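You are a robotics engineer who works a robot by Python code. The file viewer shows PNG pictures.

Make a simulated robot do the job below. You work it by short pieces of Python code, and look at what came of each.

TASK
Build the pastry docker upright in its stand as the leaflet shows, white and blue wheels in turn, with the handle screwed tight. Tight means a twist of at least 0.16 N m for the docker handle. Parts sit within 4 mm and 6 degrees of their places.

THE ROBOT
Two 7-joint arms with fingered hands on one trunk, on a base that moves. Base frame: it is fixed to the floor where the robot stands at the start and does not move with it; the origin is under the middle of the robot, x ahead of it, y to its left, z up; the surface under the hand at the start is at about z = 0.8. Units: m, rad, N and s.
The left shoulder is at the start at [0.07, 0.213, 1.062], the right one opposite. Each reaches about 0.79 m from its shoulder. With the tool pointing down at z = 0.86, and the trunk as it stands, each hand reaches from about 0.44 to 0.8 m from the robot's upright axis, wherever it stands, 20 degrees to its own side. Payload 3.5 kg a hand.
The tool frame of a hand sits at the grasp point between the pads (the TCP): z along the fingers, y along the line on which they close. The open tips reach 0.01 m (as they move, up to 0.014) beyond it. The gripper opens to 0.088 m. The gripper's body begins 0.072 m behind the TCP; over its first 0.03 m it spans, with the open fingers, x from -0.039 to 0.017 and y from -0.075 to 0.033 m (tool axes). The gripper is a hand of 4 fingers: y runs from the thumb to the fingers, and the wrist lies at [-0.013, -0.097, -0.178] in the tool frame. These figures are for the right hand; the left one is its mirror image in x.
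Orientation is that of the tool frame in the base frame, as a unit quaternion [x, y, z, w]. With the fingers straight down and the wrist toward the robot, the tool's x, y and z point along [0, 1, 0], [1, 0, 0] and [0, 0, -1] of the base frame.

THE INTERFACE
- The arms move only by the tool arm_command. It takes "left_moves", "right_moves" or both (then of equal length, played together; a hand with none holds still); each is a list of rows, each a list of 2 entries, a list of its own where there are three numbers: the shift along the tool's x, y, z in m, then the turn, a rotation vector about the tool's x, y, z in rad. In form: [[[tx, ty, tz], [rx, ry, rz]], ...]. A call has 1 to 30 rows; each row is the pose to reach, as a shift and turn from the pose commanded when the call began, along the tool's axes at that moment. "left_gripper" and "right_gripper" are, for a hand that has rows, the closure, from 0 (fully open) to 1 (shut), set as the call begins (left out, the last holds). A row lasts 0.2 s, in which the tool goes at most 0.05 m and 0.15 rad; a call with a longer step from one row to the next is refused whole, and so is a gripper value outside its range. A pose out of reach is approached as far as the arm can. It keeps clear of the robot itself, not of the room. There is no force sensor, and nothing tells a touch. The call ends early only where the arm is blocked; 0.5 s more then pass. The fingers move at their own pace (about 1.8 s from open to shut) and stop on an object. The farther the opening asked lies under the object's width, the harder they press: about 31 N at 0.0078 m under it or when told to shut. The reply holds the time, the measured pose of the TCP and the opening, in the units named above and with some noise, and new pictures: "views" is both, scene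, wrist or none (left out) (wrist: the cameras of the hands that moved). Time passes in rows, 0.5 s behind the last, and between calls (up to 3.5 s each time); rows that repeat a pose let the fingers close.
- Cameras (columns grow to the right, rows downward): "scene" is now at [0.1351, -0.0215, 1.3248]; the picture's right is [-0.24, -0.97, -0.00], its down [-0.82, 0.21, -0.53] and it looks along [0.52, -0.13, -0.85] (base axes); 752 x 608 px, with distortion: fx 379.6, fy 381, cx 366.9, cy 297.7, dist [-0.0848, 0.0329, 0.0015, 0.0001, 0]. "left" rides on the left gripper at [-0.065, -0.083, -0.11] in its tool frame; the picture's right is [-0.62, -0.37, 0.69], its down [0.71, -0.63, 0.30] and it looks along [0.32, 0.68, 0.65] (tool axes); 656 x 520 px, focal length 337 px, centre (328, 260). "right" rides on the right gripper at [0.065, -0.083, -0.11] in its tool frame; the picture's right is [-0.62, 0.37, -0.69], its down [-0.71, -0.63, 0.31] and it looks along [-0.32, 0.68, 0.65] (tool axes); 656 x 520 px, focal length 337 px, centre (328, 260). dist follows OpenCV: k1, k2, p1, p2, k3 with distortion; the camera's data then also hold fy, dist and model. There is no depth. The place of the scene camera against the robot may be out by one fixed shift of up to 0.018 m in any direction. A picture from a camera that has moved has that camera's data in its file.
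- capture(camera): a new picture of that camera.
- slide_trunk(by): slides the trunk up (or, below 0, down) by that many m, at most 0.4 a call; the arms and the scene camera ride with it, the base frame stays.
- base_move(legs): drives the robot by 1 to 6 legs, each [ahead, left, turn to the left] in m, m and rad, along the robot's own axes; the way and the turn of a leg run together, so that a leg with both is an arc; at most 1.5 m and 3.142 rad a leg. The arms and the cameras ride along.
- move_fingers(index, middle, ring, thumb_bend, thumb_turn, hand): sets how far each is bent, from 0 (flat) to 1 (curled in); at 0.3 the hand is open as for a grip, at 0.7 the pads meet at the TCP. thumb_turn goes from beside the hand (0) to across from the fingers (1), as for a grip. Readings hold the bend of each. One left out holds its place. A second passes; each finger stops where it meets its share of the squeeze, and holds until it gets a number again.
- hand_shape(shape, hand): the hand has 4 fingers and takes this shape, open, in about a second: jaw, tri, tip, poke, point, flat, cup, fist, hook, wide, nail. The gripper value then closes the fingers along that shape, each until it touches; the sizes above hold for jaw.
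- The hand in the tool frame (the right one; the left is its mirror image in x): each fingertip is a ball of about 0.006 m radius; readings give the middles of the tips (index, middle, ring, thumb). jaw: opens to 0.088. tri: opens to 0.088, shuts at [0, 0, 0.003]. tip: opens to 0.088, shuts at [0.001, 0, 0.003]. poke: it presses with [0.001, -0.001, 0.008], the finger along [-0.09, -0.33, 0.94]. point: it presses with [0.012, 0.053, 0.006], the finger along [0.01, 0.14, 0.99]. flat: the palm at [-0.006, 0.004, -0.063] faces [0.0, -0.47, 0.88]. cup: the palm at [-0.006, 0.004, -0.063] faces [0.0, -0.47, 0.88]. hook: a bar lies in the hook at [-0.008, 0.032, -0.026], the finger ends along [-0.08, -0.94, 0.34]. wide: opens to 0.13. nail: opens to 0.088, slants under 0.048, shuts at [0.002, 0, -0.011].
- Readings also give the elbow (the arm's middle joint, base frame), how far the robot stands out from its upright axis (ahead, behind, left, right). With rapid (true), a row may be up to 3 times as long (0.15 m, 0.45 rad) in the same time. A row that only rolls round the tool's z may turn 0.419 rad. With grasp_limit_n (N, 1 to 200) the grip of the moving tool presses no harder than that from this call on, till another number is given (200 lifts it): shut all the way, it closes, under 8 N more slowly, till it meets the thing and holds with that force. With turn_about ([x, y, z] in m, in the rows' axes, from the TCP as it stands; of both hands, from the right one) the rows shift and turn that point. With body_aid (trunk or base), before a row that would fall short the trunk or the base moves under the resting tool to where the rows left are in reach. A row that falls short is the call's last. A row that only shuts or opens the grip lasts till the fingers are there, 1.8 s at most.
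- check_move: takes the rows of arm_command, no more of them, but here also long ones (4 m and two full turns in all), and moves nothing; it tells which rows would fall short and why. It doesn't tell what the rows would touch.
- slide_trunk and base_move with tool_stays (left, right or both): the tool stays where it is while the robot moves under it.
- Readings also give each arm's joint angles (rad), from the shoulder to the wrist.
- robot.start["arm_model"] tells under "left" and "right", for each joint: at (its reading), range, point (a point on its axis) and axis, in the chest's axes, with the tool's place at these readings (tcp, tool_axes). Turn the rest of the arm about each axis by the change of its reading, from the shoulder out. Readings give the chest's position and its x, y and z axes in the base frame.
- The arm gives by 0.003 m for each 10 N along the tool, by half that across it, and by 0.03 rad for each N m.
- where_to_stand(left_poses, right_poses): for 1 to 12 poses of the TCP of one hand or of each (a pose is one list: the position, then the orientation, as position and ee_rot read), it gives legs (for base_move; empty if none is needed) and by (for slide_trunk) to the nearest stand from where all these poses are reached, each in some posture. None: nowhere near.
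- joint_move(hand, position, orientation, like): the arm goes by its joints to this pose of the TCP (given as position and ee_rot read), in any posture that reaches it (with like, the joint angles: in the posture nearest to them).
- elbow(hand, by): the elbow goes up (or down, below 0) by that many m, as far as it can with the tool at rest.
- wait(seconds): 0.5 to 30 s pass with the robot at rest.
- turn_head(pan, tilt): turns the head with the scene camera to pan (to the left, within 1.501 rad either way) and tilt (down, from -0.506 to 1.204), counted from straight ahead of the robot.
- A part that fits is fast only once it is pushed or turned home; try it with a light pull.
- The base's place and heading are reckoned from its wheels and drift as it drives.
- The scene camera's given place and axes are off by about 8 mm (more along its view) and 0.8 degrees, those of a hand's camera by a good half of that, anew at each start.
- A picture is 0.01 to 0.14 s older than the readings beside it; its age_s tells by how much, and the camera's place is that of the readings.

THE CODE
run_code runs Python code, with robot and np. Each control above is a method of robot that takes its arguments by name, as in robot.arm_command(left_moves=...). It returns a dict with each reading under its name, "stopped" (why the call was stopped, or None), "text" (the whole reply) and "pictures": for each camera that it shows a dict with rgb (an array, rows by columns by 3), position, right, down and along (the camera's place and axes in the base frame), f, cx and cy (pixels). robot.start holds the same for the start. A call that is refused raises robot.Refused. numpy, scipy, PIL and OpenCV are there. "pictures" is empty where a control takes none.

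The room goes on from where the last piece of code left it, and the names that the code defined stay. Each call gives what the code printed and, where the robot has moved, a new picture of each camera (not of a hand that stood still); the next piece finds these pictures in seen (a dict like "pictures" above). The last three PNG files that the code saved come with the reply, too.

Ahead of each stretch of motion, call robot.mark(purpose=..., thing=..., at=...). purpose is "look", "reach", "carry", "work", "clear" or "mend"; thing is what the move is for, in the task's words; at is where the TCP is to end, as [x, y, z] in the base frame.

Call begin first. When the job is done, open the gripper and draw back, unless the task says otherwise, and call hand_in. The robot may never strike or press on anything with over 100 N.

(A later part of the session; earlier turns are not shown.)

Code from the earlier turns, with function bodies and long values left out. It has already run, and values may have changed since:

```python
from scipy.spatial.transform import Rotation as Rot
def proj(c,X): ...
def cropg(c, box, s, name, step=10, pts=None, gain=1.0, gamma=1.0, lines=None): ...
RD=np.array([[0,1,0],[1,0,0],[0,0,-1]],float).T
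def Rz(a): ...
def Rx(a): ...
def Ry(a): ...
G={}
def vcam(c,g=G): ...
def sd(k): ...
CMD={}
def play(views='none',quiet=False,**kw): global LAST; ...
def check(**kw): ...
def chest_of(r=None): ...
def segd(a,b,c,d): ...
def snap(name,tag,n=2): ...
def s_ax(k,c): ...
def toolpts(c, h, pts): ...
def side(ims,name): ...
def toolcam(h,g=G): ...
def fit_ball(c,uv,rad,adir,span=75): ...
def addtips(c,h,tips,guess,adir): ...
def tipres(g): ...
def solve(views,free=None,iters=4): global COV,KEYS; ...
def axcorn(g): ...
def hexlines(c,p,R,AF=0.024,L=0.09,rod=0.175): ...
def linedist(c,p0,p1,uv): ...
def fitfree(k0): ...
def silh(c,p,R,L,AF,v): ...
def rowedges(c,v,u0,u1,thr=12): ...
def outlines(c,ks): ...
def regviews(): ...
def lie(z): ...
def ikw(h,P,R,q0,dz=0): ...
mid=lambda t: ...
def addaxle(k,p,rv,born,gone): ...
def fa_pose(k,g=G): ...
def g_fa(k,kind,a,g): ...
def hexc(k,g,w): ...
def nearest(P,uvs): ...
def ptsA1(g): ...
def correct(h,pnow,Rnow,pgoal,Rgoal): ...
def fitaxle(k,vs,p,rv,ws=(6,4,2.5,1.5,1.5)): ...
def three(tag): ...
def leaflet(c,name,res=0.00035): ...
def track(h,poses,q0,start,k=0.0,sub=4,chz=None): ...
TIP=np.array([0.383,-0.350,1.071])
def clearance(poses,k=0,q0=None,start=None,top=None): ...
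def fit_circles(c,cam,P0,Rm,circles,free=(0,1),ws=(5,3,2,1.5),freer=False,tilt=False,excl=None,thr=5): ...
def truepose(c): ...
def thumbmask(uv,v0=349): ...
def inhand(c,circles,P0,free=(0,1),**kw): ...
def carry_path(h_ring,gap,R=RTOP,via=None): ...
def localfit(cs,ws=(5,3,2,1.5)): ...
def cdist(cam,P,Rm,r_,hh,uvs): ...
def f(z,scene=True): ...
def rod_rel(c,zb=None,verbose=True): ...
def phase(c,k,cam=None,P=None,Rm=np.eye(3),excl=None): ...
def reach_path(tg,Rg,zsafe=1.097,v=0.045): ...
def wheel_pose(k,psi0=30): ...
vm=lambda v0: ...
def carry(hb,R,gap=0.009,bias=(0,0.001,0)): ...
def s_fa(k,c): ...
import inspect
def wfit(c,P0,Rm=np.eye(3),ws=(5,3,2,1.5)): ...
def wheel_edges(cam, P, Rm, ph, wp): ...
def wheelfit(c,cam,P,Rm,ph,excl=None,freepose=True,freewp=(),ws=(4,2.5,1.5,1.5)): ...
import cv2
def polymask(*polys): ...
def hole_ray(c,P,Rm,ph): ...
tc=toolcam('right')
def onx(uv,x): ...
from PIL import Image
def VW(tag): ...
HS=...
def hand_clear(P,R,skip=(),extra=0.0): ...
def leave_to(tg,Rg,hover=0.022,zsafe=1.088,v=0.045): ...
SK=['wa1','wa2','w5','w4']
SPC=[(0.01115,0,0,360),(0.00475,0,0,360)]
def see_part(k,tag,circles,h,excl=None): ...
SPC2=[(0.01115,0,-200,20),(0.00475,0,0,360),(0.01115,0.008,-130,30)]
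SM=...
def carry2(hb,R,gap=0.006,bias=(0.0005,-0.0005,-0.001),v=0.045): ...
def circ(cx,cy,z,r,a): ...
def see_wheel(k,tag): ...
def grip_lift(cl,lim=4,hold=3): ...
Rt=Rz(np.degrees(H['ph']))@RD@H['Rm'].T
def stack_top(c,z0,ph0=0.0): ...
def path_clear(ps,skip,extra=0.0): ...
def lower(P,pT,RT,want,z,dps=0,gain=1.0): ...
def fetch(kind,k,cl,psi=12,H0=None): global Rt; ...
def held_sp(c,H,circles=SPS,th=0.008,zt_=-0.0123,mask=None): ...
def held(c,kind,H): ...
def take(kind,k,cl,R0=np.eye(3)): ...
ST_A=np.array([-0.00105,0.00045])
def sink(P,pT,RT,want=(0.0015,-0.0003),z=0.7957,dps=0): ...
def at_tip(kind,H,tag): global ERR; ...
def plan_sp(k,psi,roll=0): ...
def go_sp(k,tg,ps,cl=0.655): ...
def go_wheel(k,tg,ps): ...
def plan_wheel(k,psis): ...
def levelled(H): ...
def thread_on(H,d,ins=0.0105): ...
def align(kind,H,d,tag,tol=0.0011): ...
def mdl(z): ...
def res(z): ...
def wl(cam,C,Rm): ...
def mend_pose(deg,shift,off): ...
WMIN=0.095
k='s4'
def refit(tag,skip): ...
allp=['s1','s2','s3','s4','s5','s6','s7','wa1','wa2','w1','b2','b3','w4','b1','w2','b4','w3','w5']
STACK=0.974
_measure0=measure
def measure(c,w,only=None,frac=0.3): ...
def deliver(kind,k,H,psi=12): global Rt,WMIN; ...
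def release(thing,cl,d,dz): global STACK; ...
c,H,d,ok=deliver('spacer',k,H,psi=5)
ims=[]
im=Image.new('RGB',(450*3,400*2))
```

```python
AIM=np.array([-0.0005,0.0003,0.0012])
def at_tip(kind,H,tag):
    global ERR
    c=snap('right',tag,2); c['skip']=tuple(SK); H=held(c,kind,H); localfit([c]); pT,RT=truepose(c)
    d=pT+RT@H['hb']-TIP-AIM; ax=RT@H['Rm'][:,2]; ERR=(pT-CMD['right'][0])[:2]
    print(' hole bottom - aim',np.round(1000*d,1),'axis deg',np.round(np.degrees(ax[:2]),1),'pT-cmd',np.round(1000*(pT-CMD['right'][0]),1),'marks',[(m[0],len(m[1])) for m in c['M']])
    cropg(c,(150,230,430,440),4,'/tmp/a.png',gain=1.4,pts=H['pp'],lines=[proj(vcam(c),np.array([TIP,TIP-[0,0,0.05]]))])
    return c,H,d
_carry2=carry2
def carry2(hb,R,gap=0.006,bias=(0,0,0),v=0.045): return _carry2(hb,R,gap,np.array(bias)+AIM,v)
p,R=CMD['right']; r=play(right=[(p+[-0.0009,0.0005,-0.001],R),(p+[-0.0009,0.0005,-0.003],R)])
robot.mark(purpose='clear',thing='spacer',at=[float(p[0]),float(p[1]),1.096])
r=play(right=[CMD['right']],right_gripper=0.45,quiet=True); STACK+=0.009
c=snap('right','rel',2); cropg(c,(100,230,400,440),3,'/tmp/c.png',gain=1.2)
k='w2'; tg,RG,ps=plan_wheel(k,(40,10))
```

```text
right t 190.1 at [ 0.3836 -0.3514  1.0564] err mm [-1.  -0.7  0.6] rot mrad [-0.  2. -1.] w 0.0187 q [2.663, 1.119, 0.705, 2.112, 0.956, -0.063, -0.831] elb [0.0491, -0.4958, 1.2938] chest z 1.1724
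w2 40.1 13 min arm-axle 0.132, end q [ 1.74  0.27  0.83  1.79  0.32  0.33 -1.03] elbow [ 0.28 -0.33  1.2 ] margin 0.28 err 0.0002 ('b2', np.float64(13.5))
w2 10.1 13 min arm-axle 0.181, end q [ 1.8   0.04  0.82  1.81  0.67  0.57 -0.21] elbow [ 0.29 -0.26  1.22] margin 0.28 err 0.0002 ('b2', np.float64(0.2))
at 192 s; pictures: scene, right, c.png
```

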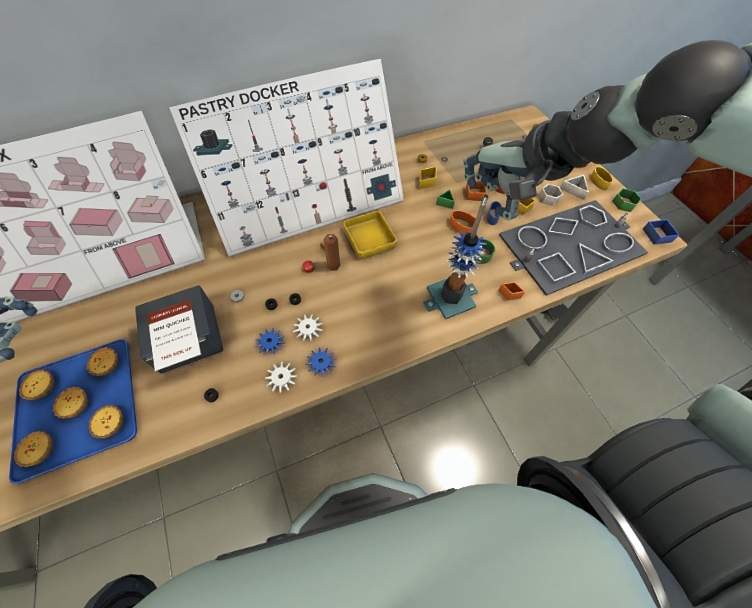

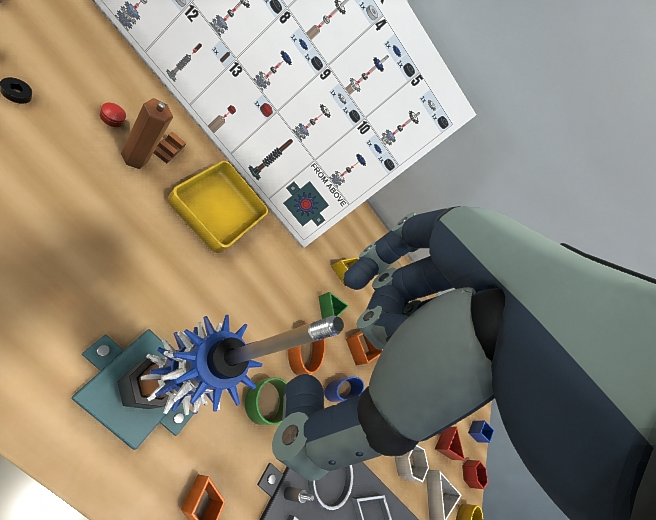

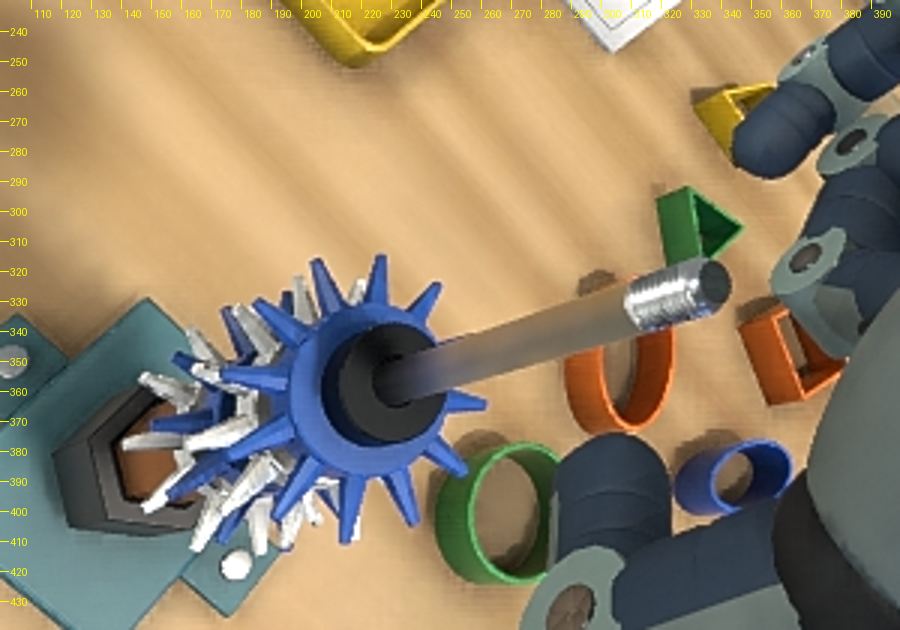

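```python
_hc=hand_clear
def stack_clear(ps):
    best=9
    for p_,R_ in ps:
        X=HS[:,:3]@R_.T+p_; dr=np.linalg.norm(X[:,:2]-TIP[:2],axis=1)-0.028; dz=X[:,2]-STACK
        best=min(best,(np.where((dr>0)&(dz>0),np.hypot(dr,dz),np.maximum(dr,dz))-HS[:,3]).min())
    return round(1000*best,1)
k='w1'; tg,RG,ps=plan_wheel(k,(26,)); print(stack_clear(ps))
c,ok=go_wheel(k,tg,ps); print(ok)
if ok: c,H,ok=take('wheel',k,0.635)
if ok: c,H,d,ok=deliver('wheel',k,H); print(ok)
```

```text
w1 26.2 14 min arm-axle 0.212, end q [ 1.8  -0.11  0.87  1.95  0.66  0.65 -0.26] elbow [ 0.29 -0.22  1.22] margin 0.19 err 0.0002 ('b1', np.float64(14.3))
101.6
right t 194.9 at [0.3528 0.0114 0.8197] err mm [ 0.8  1.6 -1.3] rot mrad [-1.  3. -0.] w 0.0485 q [1.861, -0.148, 0.824, 1.969, 0.616, 0.642, -0.206] elb [0.2881, -0.2058, 1.235] chest z 1.171
w1 at [0.3518 0.0102 0.8113] map diff [-1.1  0.4] e 0.18 phase 11.1 yaw err 0.1 tool [ 0.3 -1.3 10.2] pT-cmd [1.2 0.6 0.5]
right t 195.8 at [0.3515 0.01   0.796 ] err mm [0.2 0.8 0.8] rot mrad [ 4. -0. -3.] w 0.0481 q [1.794, -0.169, 0.773, 1.92, 0.565, 0.677, -0.244] elb [0.2925, -0.2002, 1.2141] chest z 1.1711
w1 at [0.3516 0.0104 0.8113] map diff [-0.2  0.2] e 0.26 phase 10.9 yaw err 0.0 tool [ -0.2  -0.5 -13.6] pT-cmd [0.7 1.5 2.5]
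True
right t 197.3 at [0.35   0.0113 0.8085] err mm [-1.3  2.1  0.3] rot mrad [-1.  3. -6.] w 0.0365 q [1.827, -0.164, 0.799, 1.948, 0.593, 0.661, -0.218] elb [0.2898, -0.2038, 1.2265] chest z 1.1706
 held [  0.9  -1.1 -12.2] raw [  1.1  -1.3 -12.5] tilt [-3.2  4.2] ph 14.9 e 0.19 tips y 0.0235 -0.0255
16 min arm-axle 0.211, end q [ 2.62  1.05  0.82  2.05  1.04 -0.15 -1.02] elbow [ 0.06 -0.49  1.3 ] margin 0.22 err 0.0002 ('b1', np.float64(38.3))
 held [  1.   -1.1 -12.8] raw [  0.7  -0.7 -12.2] tilt [-3.1  5.1] ph 14.9 e 0.22 tips y 0.0229 -0.0255
 hole bottom - aim [ 0.4 -1.6 12.2] axis deg [0.1 0.5] pT-cmd [-0.4 -1.1  1.1] marks [('s1', 16), ('s2', 24), ('st', 16), ('A7', 28)]
  thread edge -13.6
 held [  1.1  -1.2 -12.8] raw [  0.8  -0.8 -12.3] tilt [-2.9  5.2] ph 14.9 e 0.21 tips y 0.0229 -0.0255
 hole bottom - aim [ 0.6 -0.2  1.9] axis deg [-0.2  0.6] pT-cmd [-0.  -0.5  0. ] marks [('s1', 12), ('s2', 24), ('st', 16), ('A7', 27)]
 held [  1.1  -1.2 -12.8] raw [  0.9  -1.  -12.6] tilt [-2.5  5.2] ph 14.8 e 0.16 tips y 0.0229 -0.0255
 hole bottom - aim [ 0.4  0.4 -5. ] axis deg [-0.6  0.6] pT-cmd [-0.   0.1  0.4] marks [('s1', 10), ('s2', 24), ('st', 17), ('A7', 27)]
  shift px 0.1 tilt change 0.4
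True
at 203 s; pictures: scene, right, b.png, a.png
```

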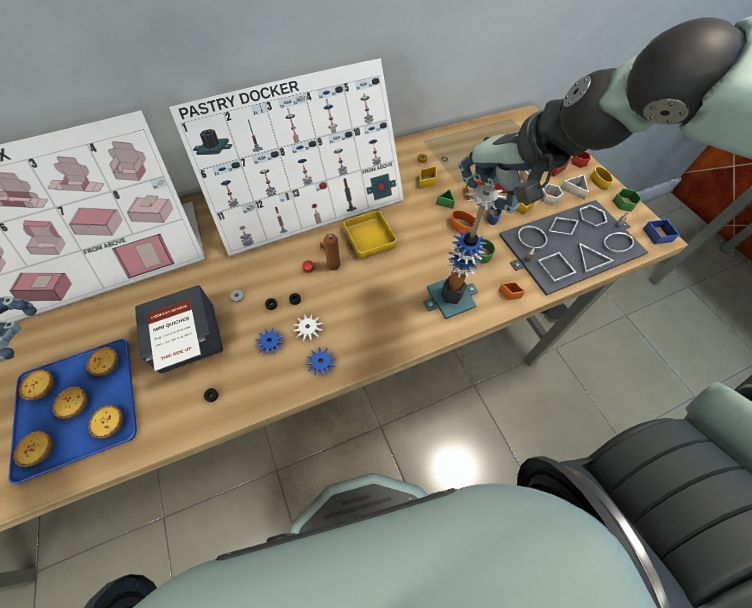

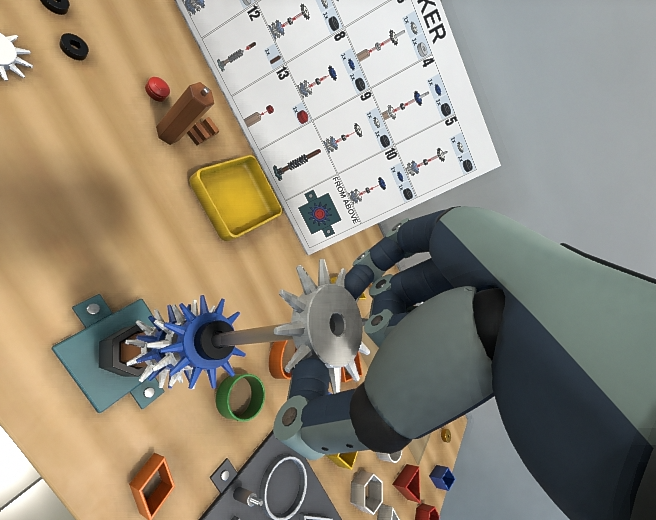

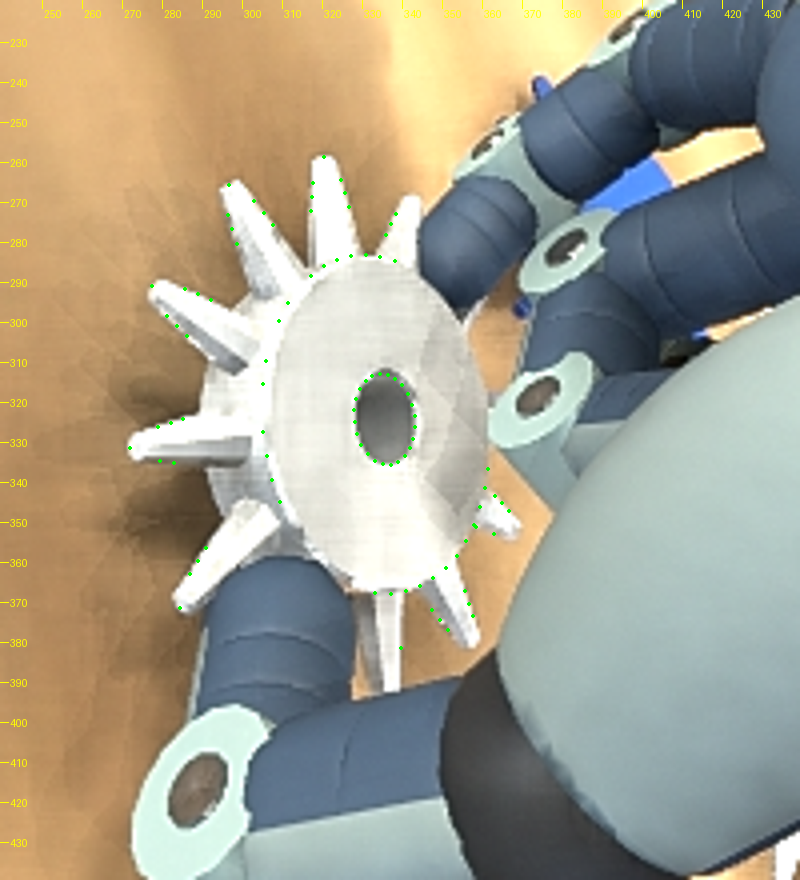

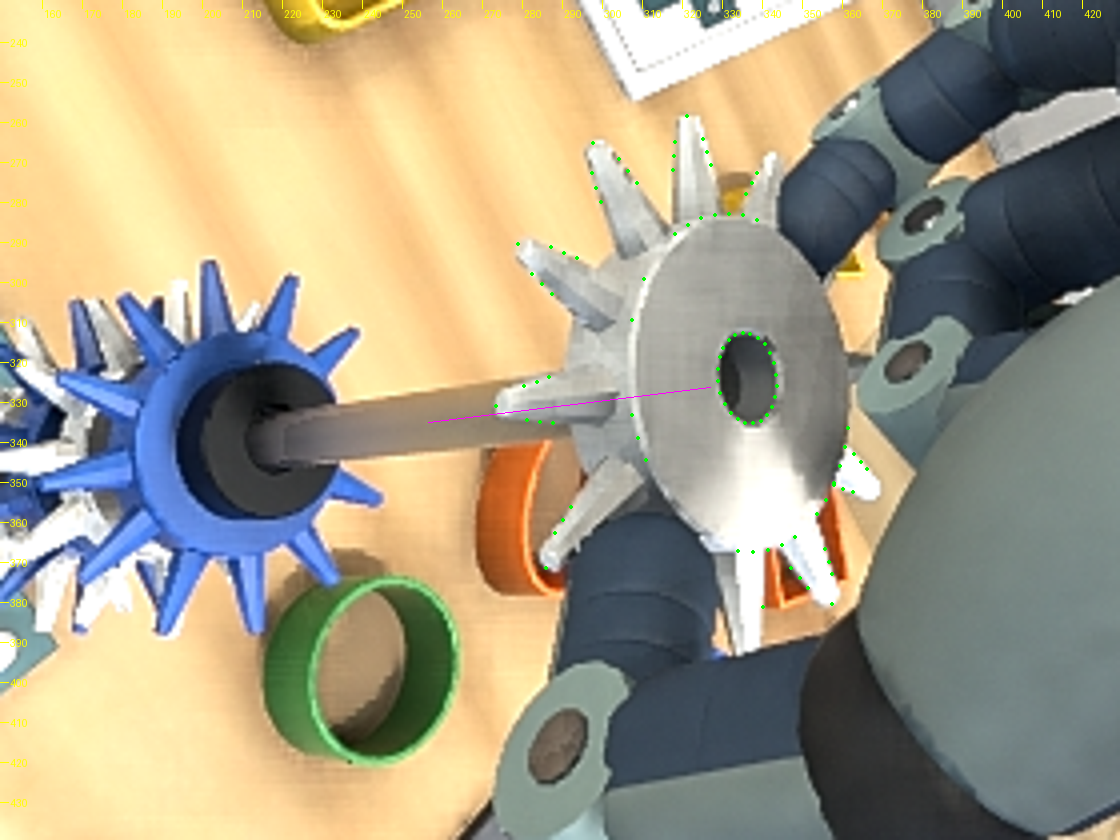

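```python
def release(thing,cl,d,dz):
    global STACK
    p,R=CMD['right']; more=max(0.001,0.009+d[2]); robot.mark(purpose='clear',thing=thing,at=[float(p[0]),float(p[1]),1.096])
    r=play(right=[(p-[0,0,more],R)]*2,right_gripper=cl,quiet=True); STACK+=dz
    c=snap('right','rel',2); c['skip']=tuple(SK); cropg(c,(100,230,400,440),3,'/tmp/c.png',gain=1.2); return c
def check_wheel_down(c):
    global WMIN
    WMIN=STACK-0.896+0.004; localfit([c]); o=stack_top(c,STACK); P=o[0]; q=vcam(c)['position']
    # slide the fit along the line of sight onto the axle's line
    v=P-q; t=((TIP-q)[:2]@v[:2])/(v[:2]@v[:2]); z=(q+t*v)[2]; print('top on axis z',round(z,4),'expected',round(STACK,4)); return abs(z-STACK)<0.004 and o[4]<0.45
c=release('white wheel',0.44,d,0.0105); ok=check_wheel_down(c)
if ok:
    k='s1'; tg,RG,ps=plan_sp(k,20); print(stack_clear(ps))
    c,ok=go_sp(k,tg,ps); print(ok)
if ok: c,H,ok=take('spacer',k,0.785)
if ok: c,H,d,ok=deliver('spacer',k,H,psi=15); print(ok)
```

```text
stack top [ 0.3824 -0.3495  0.9928] axis [-0.0003 -0.0047 -1.    ] phase -3.7 e 0.19
top on axis z 0.9916 expected 0.9935
s1 20 14 min arm-axle 0.185, end q [ 1.71 -0.06  0.86  1.38  0.53  0.28 -0.58] elbow [ 0.29 -0.23  1.19] margin 0.27 err 0.0002 ('w2', np.float64(17.1))
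93.2
right t 206.9 at [ 0.5046 -0.0132  0.818 ] err mm [-0.8  2.4 -3. ] rot mrad [-2.  4. -4.] w 0.0303 q [1.717, -0.065, 0.838, 1.396, 0.52, 0.291, -0.559] elb [0.2936, -0.2307, 1.197] chest z 1.1712
s1 at [ 0.5033 -0.0133  0.8091] map diff [-1.7  0.6] e 0.23 tool [ 2.3 -1.2  7.5] pT-cmd [-0.2  0.7 -4.4] tips [0.0006, 0.0204, -0.0105] [0.0025, -0.0219, -0.0124]
right t 208.0 at [ 0.5031 -0.0138  0.7968] err mm [-0.7  1.1  1.3] rot mrad [-2.  4. -4.] w 0.0303 q [1.665, -0.084, 0.808, 1.358, 0.485, 0.309, -0.572] elb [0.2967, -0.2241, 1.1802] chest z 1.1712
s1 at [ 0.5043 -0.0134  0.8091] map diff [ 1.  -0.1] e 0.39 tool [  0.3   1.  -12.8] pT-cmd [-0.5  0.8  0.8] tips [0.0006, 0.0204, -0.0105] [0.0025, -0.0219, -0.0124]
True
right t 209.7 at [ 0.5022 -0.0136  0.8071] err mm [-1.6  1.3 -1.4] rot mrad [-2.  4. -4.] w 0.0174 q [1.696, -0.077, 0.822, 1.384, 0.504, 0.302, -0.559] elb [0.2936, -0.2292, 1.1913] chest z 1.1712
 held [ -0.1  -0.7 -12. ] raw [  0.2  -1.  -12.3] e 0.2 n 16 tips y 0.0144 -0.0157
16 min arm-axle 0.191, end q [ 2.62  1.13  0.82  2.05  1.   -0.17 -1.03] elbow [ 0.05 -0.5   1.29] margin 0.32 err 0.0002 ('s2', np.float64(39.2))
 held [ -0.1  -1.  -12.5] raw [ -0.3  -0.8 -12.3] e 0.21 n 17 tips y 0.0151 -0.0178
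 hole bottom - aim [-0.4 -0.7 13.3] axis deg [-0.  -0.1] pT-cmd [-1.   0.1  2.2] marks [('s2', 24), ('st', 14), ('A7', 28)]
  thread edge -13.1
 held [ -0.1  -0.9 -12.5] raw [ -0.3  -0.7 -12.3] e 0.22 n 17 tips y 0.0151 -0.0178
 hole bottom - aim [0.8 0.2 2.4] axis deg [ 0.  -0.2] pT-cmd [-0.2  0.5  1.6] marks [('s2', 24), ('st', 15), ('A7', 27)]
 held [ -0.1  -0.9 -12.6] raw [ -0.3  -0.7 -12.3] e 0.18 n 17 tips y 0.0151 -0.0178
 hole bottom - aim [ 0.2 -0.8 -5. ] axis deg [ 0.1 -0.2] pT-cmd [-0.5 -0.4  2.1] marks [('s2', 24), ('st', 16), ('A7', 28)]
  shift px 0.1 tilt change 0.0
True
at 215 s; pictures: scene, right, c.png, b.png, a.png
```

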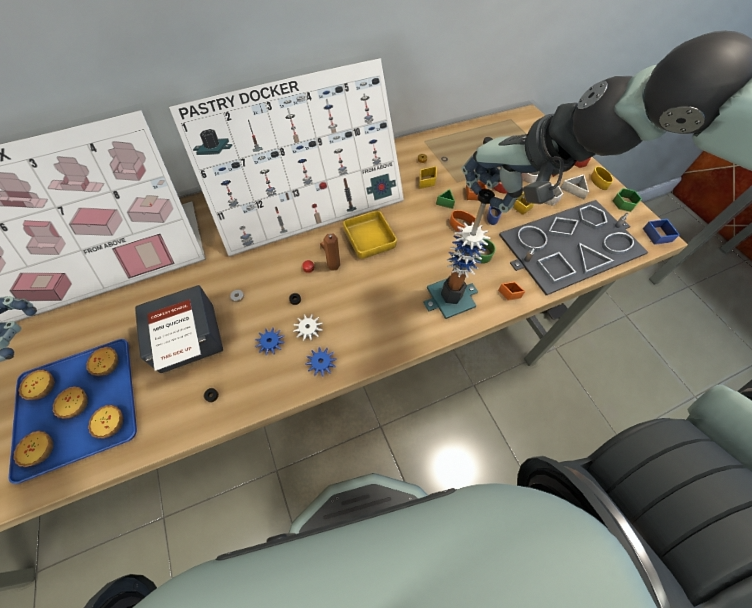

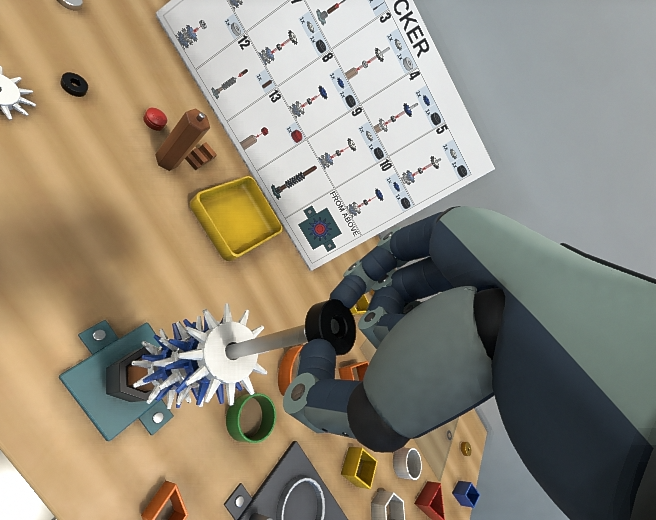

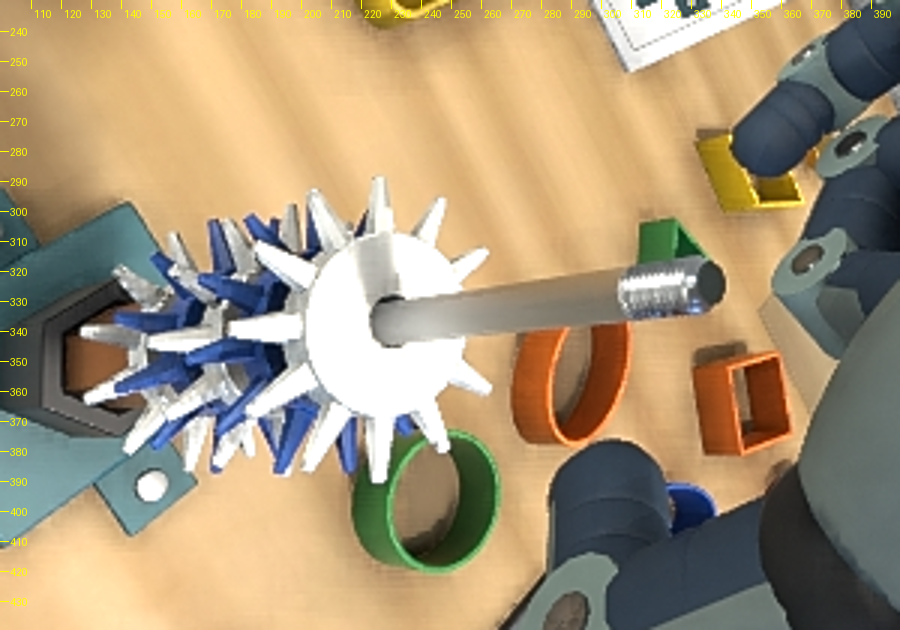

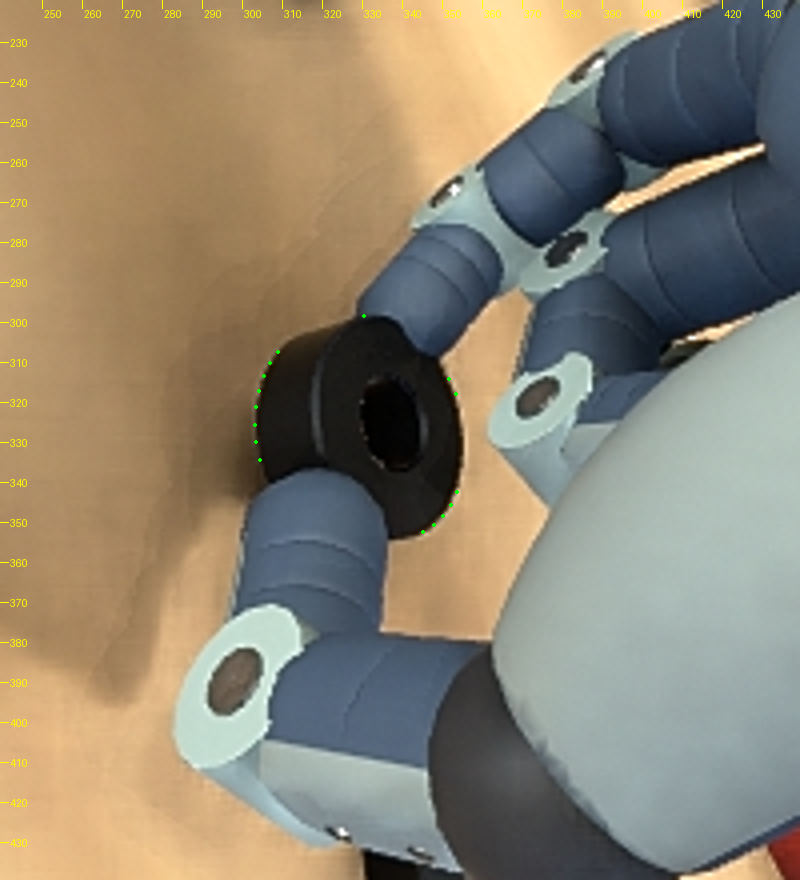

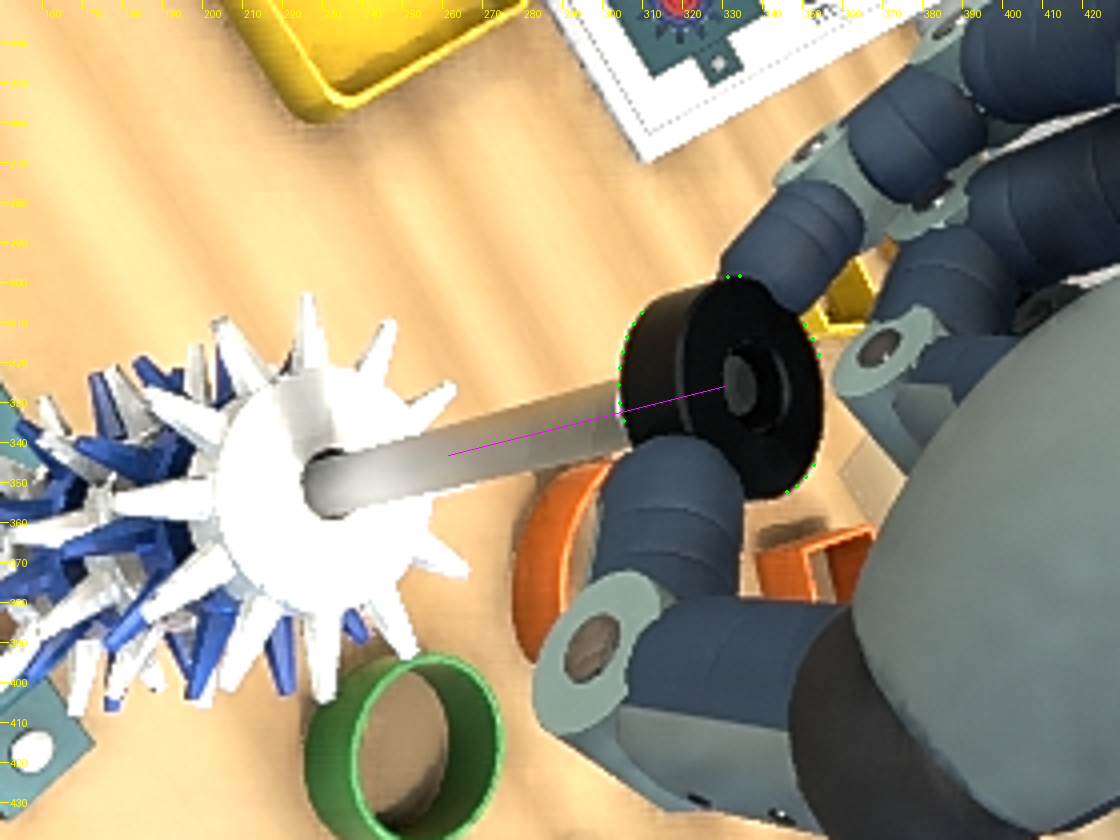

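```python
STACK=0.9925
c=release('spacer',0.45,d,0.009)
k='b2'; tg,RG,ps=plan_wheel(k,(32,)); print(stack_clear(ps))
c,ok=go_wheel(k,tg,ps); print(ok)
if ok: c,H,ok=take('wheel',k,0.635)
if ok: c,H,d,ok=deliver('wheel',k,H); print(ok)
```

```text
b2 32.1 13 min arm-axle 0.155, end q [ 1.76  0.26  0.83  2.09  0.44  0.67 -0.75] elbow [ 0.28 -0.33  1.21] margin 0.18 err 0.0002 ('w2', np.float64(17.1))
82.8
right t 219.3 at [ 0.3513 -0.0637  0.8205] err mm [-0.7  1.4 -0.5] rot mrad [-4. -3. -4.] w 0.0492 q [1.792, 0.246, 0.806, 2.108, 0.436, 0.679, -0.719] elb [0.2744, -0.3226, 1.2137] chest z 1.1704
b2 at [ 0.3524 -0.0646  0.8113] map diff [-0.6  0.5] e 0.24 phase -12.9 yaw err 0.2 tool [-0.4 -1.4 10.2] pT-cmd [1.3 1.7 0.4]
right t 220.3 at [ 0.3509 -0.0657  0.7963] err mm [-1.   0.2  1.1] rot mrad [-1. -2.  3.] w 0.049 q [1.726, 0.237, 0.761, 2.059, 0.349, 0.7, -0.806] elb [0.2799, -0.3198, 1.1941] chest z 1.1702
b2 at [ 0.3518 -0.0644  0.8113] map diff [-0.6  0.2] e 0.33 phase -11.9 yaw err 0.7 tool [  0.2   0.3 -14. ] pT-cmd [-0.1  1.1  2.1]
True
right t 221.8 at [ 0.3499 -0.0655  0.8076] err mm [-2.   0.4 -0.6] rot mrad [-3. -1.  3.] w 0.0371 q [1.761, 0.244, 0.777, 2.087, 0.382, 0.689, -0.771] elb [0.2764, -0.3182, 1.2049] chest z 1.1701
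 held [  0.5  -1.  -11.8] raw [  0.5  -1.  -11.8] tilt [-3.3  4.5] ph 14.7 e 0.22 tips y 0.0241 -0.026
14 min arm-axle 0.165, end q [ 2.64  1.04  0.8   2.05  1.03 -0.15 -1.01] elbow [ 0.06 -0.49  1.31] margin 0.19 err 0.0001 ('w2', np.float64(39.9))
 held [  1.4  -1.2 -12.6] raw [  1.   -0.7 -12.1] tilt [-2.7  6.2] ph 15.0 e 0.16 tips y 0.0225 -0.0251
 hole bottom - aim [-0.1 -0.9 12.8] axis deg [-0.8  1.3] pT-cmd [-0.4 -1.3  1.5] marks [('s2', 24), ('st', 16), ('A7', 28)]
  thread edge -12.0
 held [  1.4  -1.2 -12.6] raw [  1.2  -0.9 -12.3] tilt [-2.7  6.3] ph 15.0 e 0.17 tips y 0.0225 -0.0251
 hole bottom - aim [-0.8  0.2  3.1] axis deg [-0.2  0.1] pT-cmd [-1.4 -0.3  1.6] marks [('s2', 24), ('st', 17), ('A7', 28)]
 held [  1.4  -1.2 -12.6] raw [  1.1  -0.9 -12.2] tilt [-2.7  6.3] ph 15.0 e 0.15 tips y 0.0225 -0.0251
 hole bottom - aim [ 0.1 -0.3 -6.3] axis deg [-0.2  0.1] pT-cmd [-1.  -0.4  0.8] marks [('s2', 24), ('st', 17), ('A7', 28)]
  shift px 0.1 tilt change 0.0
True
at 227 s; pictures: scene, right, c.png, b.png, a.png
```

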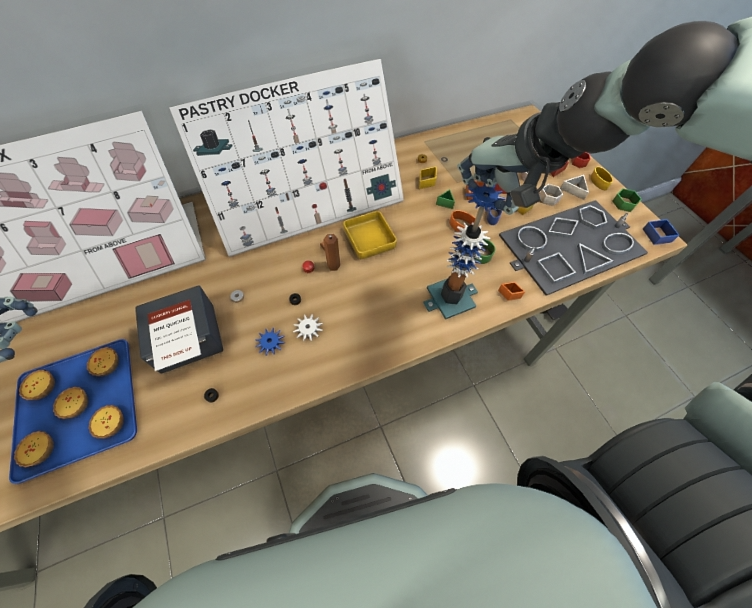

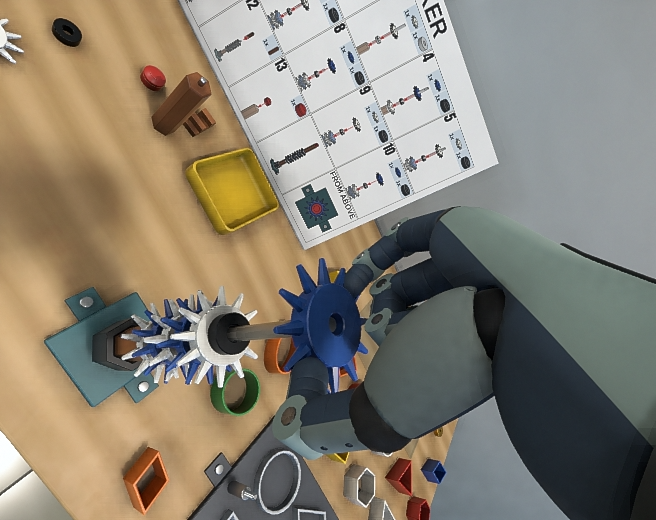

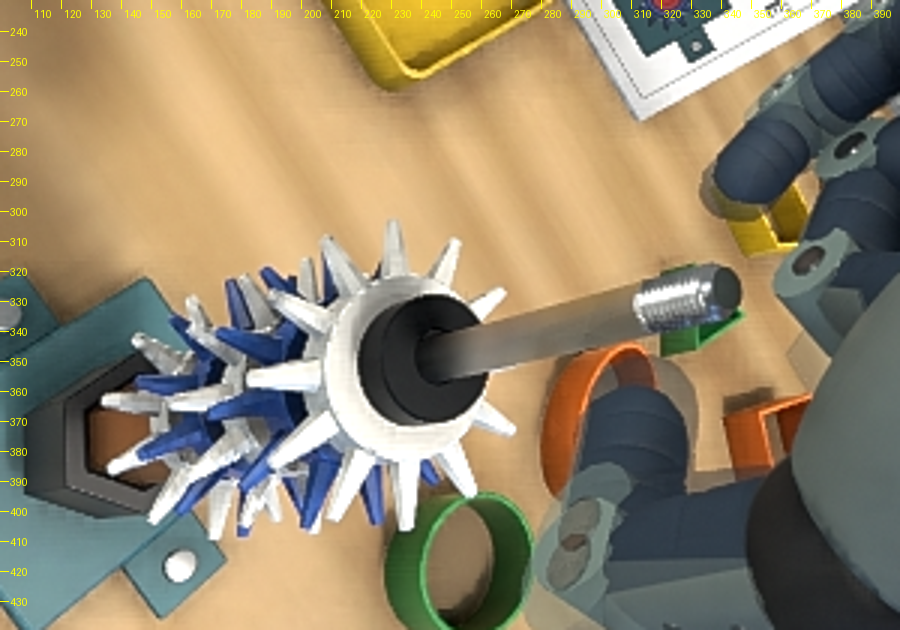

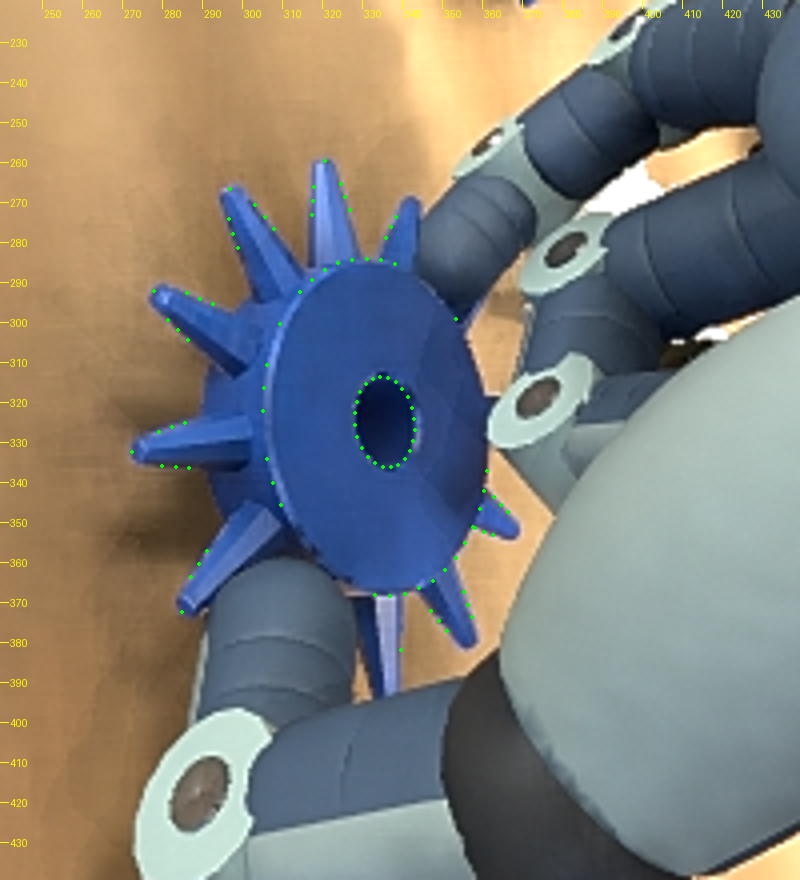

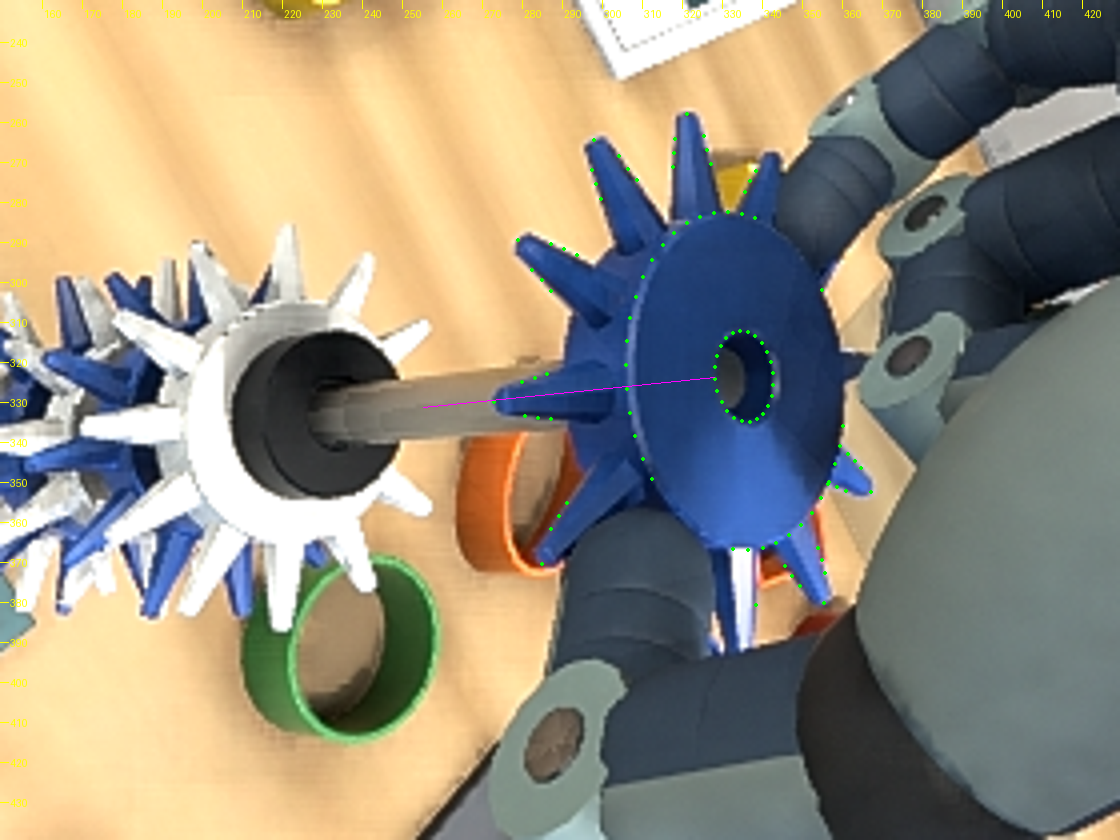

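```python
c=release('blue wheel',0.44,d,0.0105); ok=check_wheel_down(c)
SM2=polymask([(332,262),(400,230),(450,300),(450,440),(270,440),(296,350),(318,346),(338,362),(360,370),(364,336),(352,325),(356,304),(334,300)])
if ok:
    k='s7'; tg,RG,ps=plan_sp(k,48); print(stack_clear(ps)); check(right=ps+[(tg,RG)])
    c,ok=go_sp(k,tg,ps); print(ok,[(m[0],len(m[1])) for m in c['M']])
    H=held_sp(c,dict(P=np.array([0.001,0.0,-0.0123])),mask=SM2)
```

```text
stack top [ 0.3818 -0.3495  1.012 ] axis [-0.0027 -0.0013 -1.    ] phase 0.0 e 0.21
top on axis z 1.0101 expected 1.012
s7 48 16 min arm-axle 0.216, end q [ 1.7  -0.29  0.97  1.55  0.51  0.36 -0.75] elbow [ 0.29 -0.16  1.19] margin 0.11 err 0.0002 ('box', np.float64(22.9))
75.8
every row is in reach
right fingertips at the last pose, as now bent (base frame): [[0.389, 0.155, 0.807], [0.371, 0.125, 0.837], [0.379, 0.113, 0.844], [0.347, 0.107, 0.807]]
right t 231.5 at [0.3656 0.1314 0.8198] err mm [-2.7 -0.2 -1.2] rot mrad [-3. -1.  1.] w 0.0303 q [1.686, -0.274, 0.991, 1.578, 0.529, 0.386, -0.761] elb [0.2872, -0.1662, 1.1866] chest z 1.1723
Traceback (most recent call last):
  File "code122", line 7, in go_sp
    c,P,pT,RT,pp=see_part(k,'R'+k,SPC,0.008); G[k+'x'],G[k+'y']=P[:2]
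                 ~~~~~~~~^^^^^^^^^^^^^^^^^^^
  File "code99", line 10, in see_part
    c=snap('right',tag,2); c['skip']=tuple(SK+[k]); localfit([c]); pT,RT=truepose(c); q=vcam(c)
                                                    ~~~~~~~~^^^^^
  File "code60", line 10, in localfit
    solve(cs,free=own,iters=2)
    ~~~~~^^^^^^^^^^^^^^^^^^^^^
  File "code18", line 42, in solve
    return np.median(np.abs(np.concatenate(tot)))
                            ~~~~~~~~~~~~~~^^^^^
ValueError: need at least one array to concatenate
at 231 s; pictures: scene, right, c.png
```

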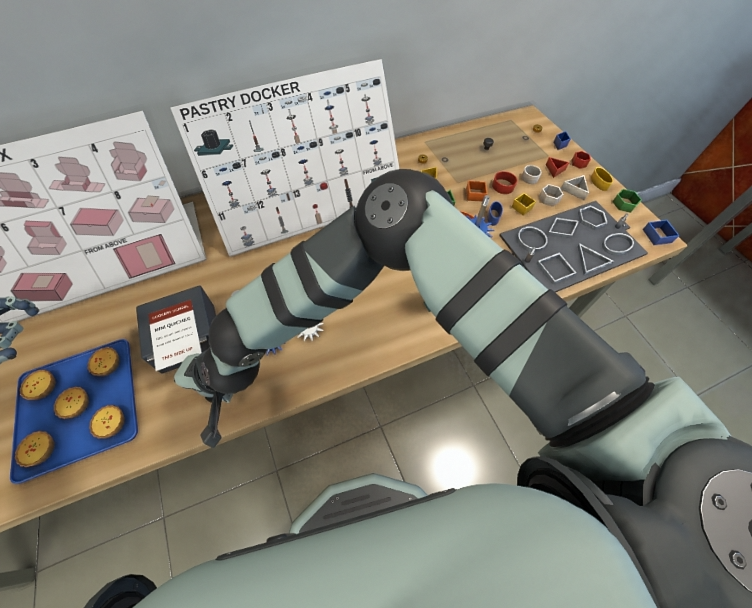

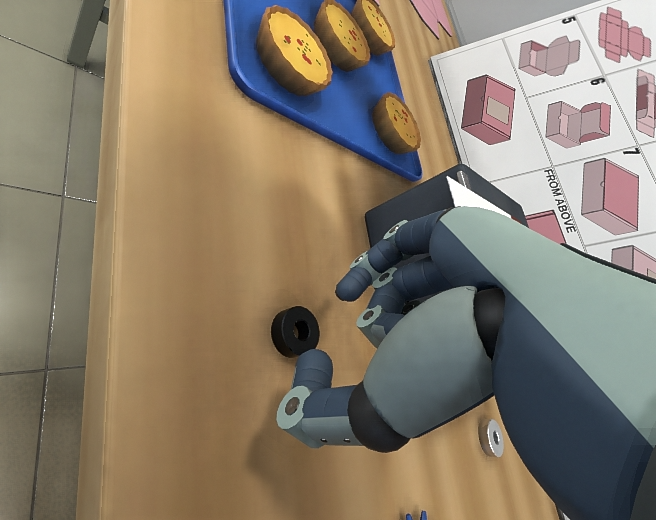

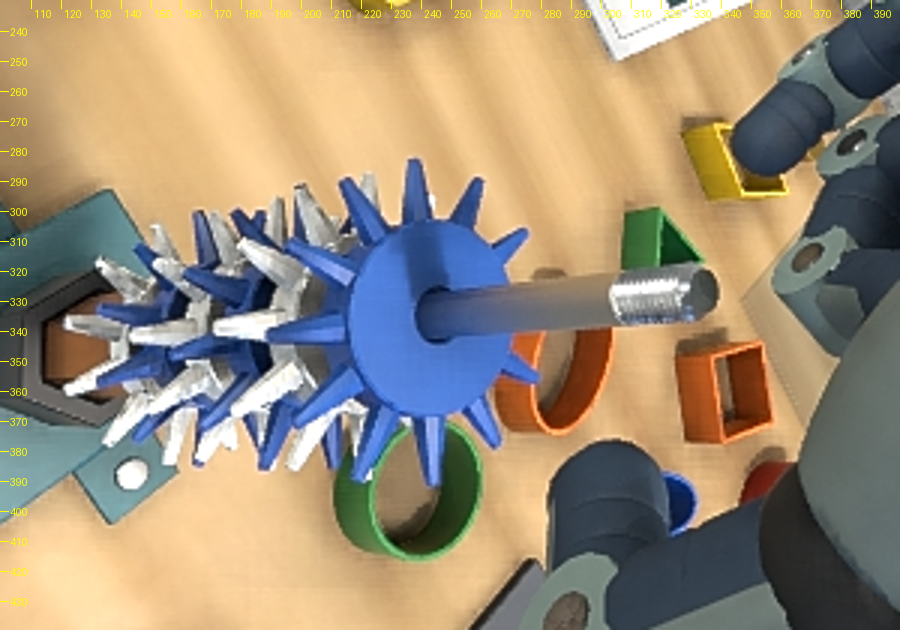

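```python
_lf=localfit
def localfit(cs,ws=(5,3,2,1.5)):
    try: _lf(cs,ws)
    except ValueError: print(' (no landmarks)')
STACK=1.011
c,P,pT,RT,pp=see_part(k,'R'+k,SPC,0.008)
P2,_,_,e,pp2=inhand(c,[(0.0112,0,40,200),(0.0112,0.008,-95,20)],RT.T@(P-pT),free=(0,1,2),excl=SM2); print('by size',P2,e)
G[k+'x'],G[k+'y']=P[:2]
sink(P,pT,RT,want=(0.0012,-0.0005),z=0.7953)
c,P,pT,RT,pp=see_part(k,'R'+k+'b',SPC,0.008)
H=held_sp(c,dict(P=np.array([0.001,0.0,-0.0123])),mask=SM2)
cropg(c,(200,200,440,440),4,'/tmp/a.png',gain=1.5,pts=H['pp'])
```

```text
(no landmarks)
s7 at [0.3674 0.1327 0.8091] map diff [-0.1 -0.1] e 0.38 tool [ 0.3  2.1 12.5] pT-cmd [-2.1 -0.6  0.6] tips [0.0007, 0.0208, -0.0108] [0.0013, -0.021, -0.0116]
by size [0.0007 0.0016 0.0117] 0.11616535270198095
right t 232.5 at [0.3689 0.1311 0.7955] err mm [ 0.  -0.9  0.2] rot mrad [-3. -1.  1.] w 0.0303 q [1.585, -0.262, 0.986, 1.515, 0.513, 0.414, -0.853] elb [0.2889, -0.169, 1.1602] chest z 1.1727
 (no landmarks)
s7 at [0.3668 0.1333 0.8091] map diff [-0.5  0.6] e 0.53 tool [  2.4  -0.1 -12.7] pT-cmd [-0.2 -0.3  1.1] tips [0.0007, 0.0208, -0.0108] [0.0013, -0.021, -0.0116]
 held [  2.3   0.2 -12.4] raw [  2.2   0.2 -12.3] e 0.14 n 25 tips y 0.0208 -0.021
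at 232 s; pictures: scene, right, a.png
```

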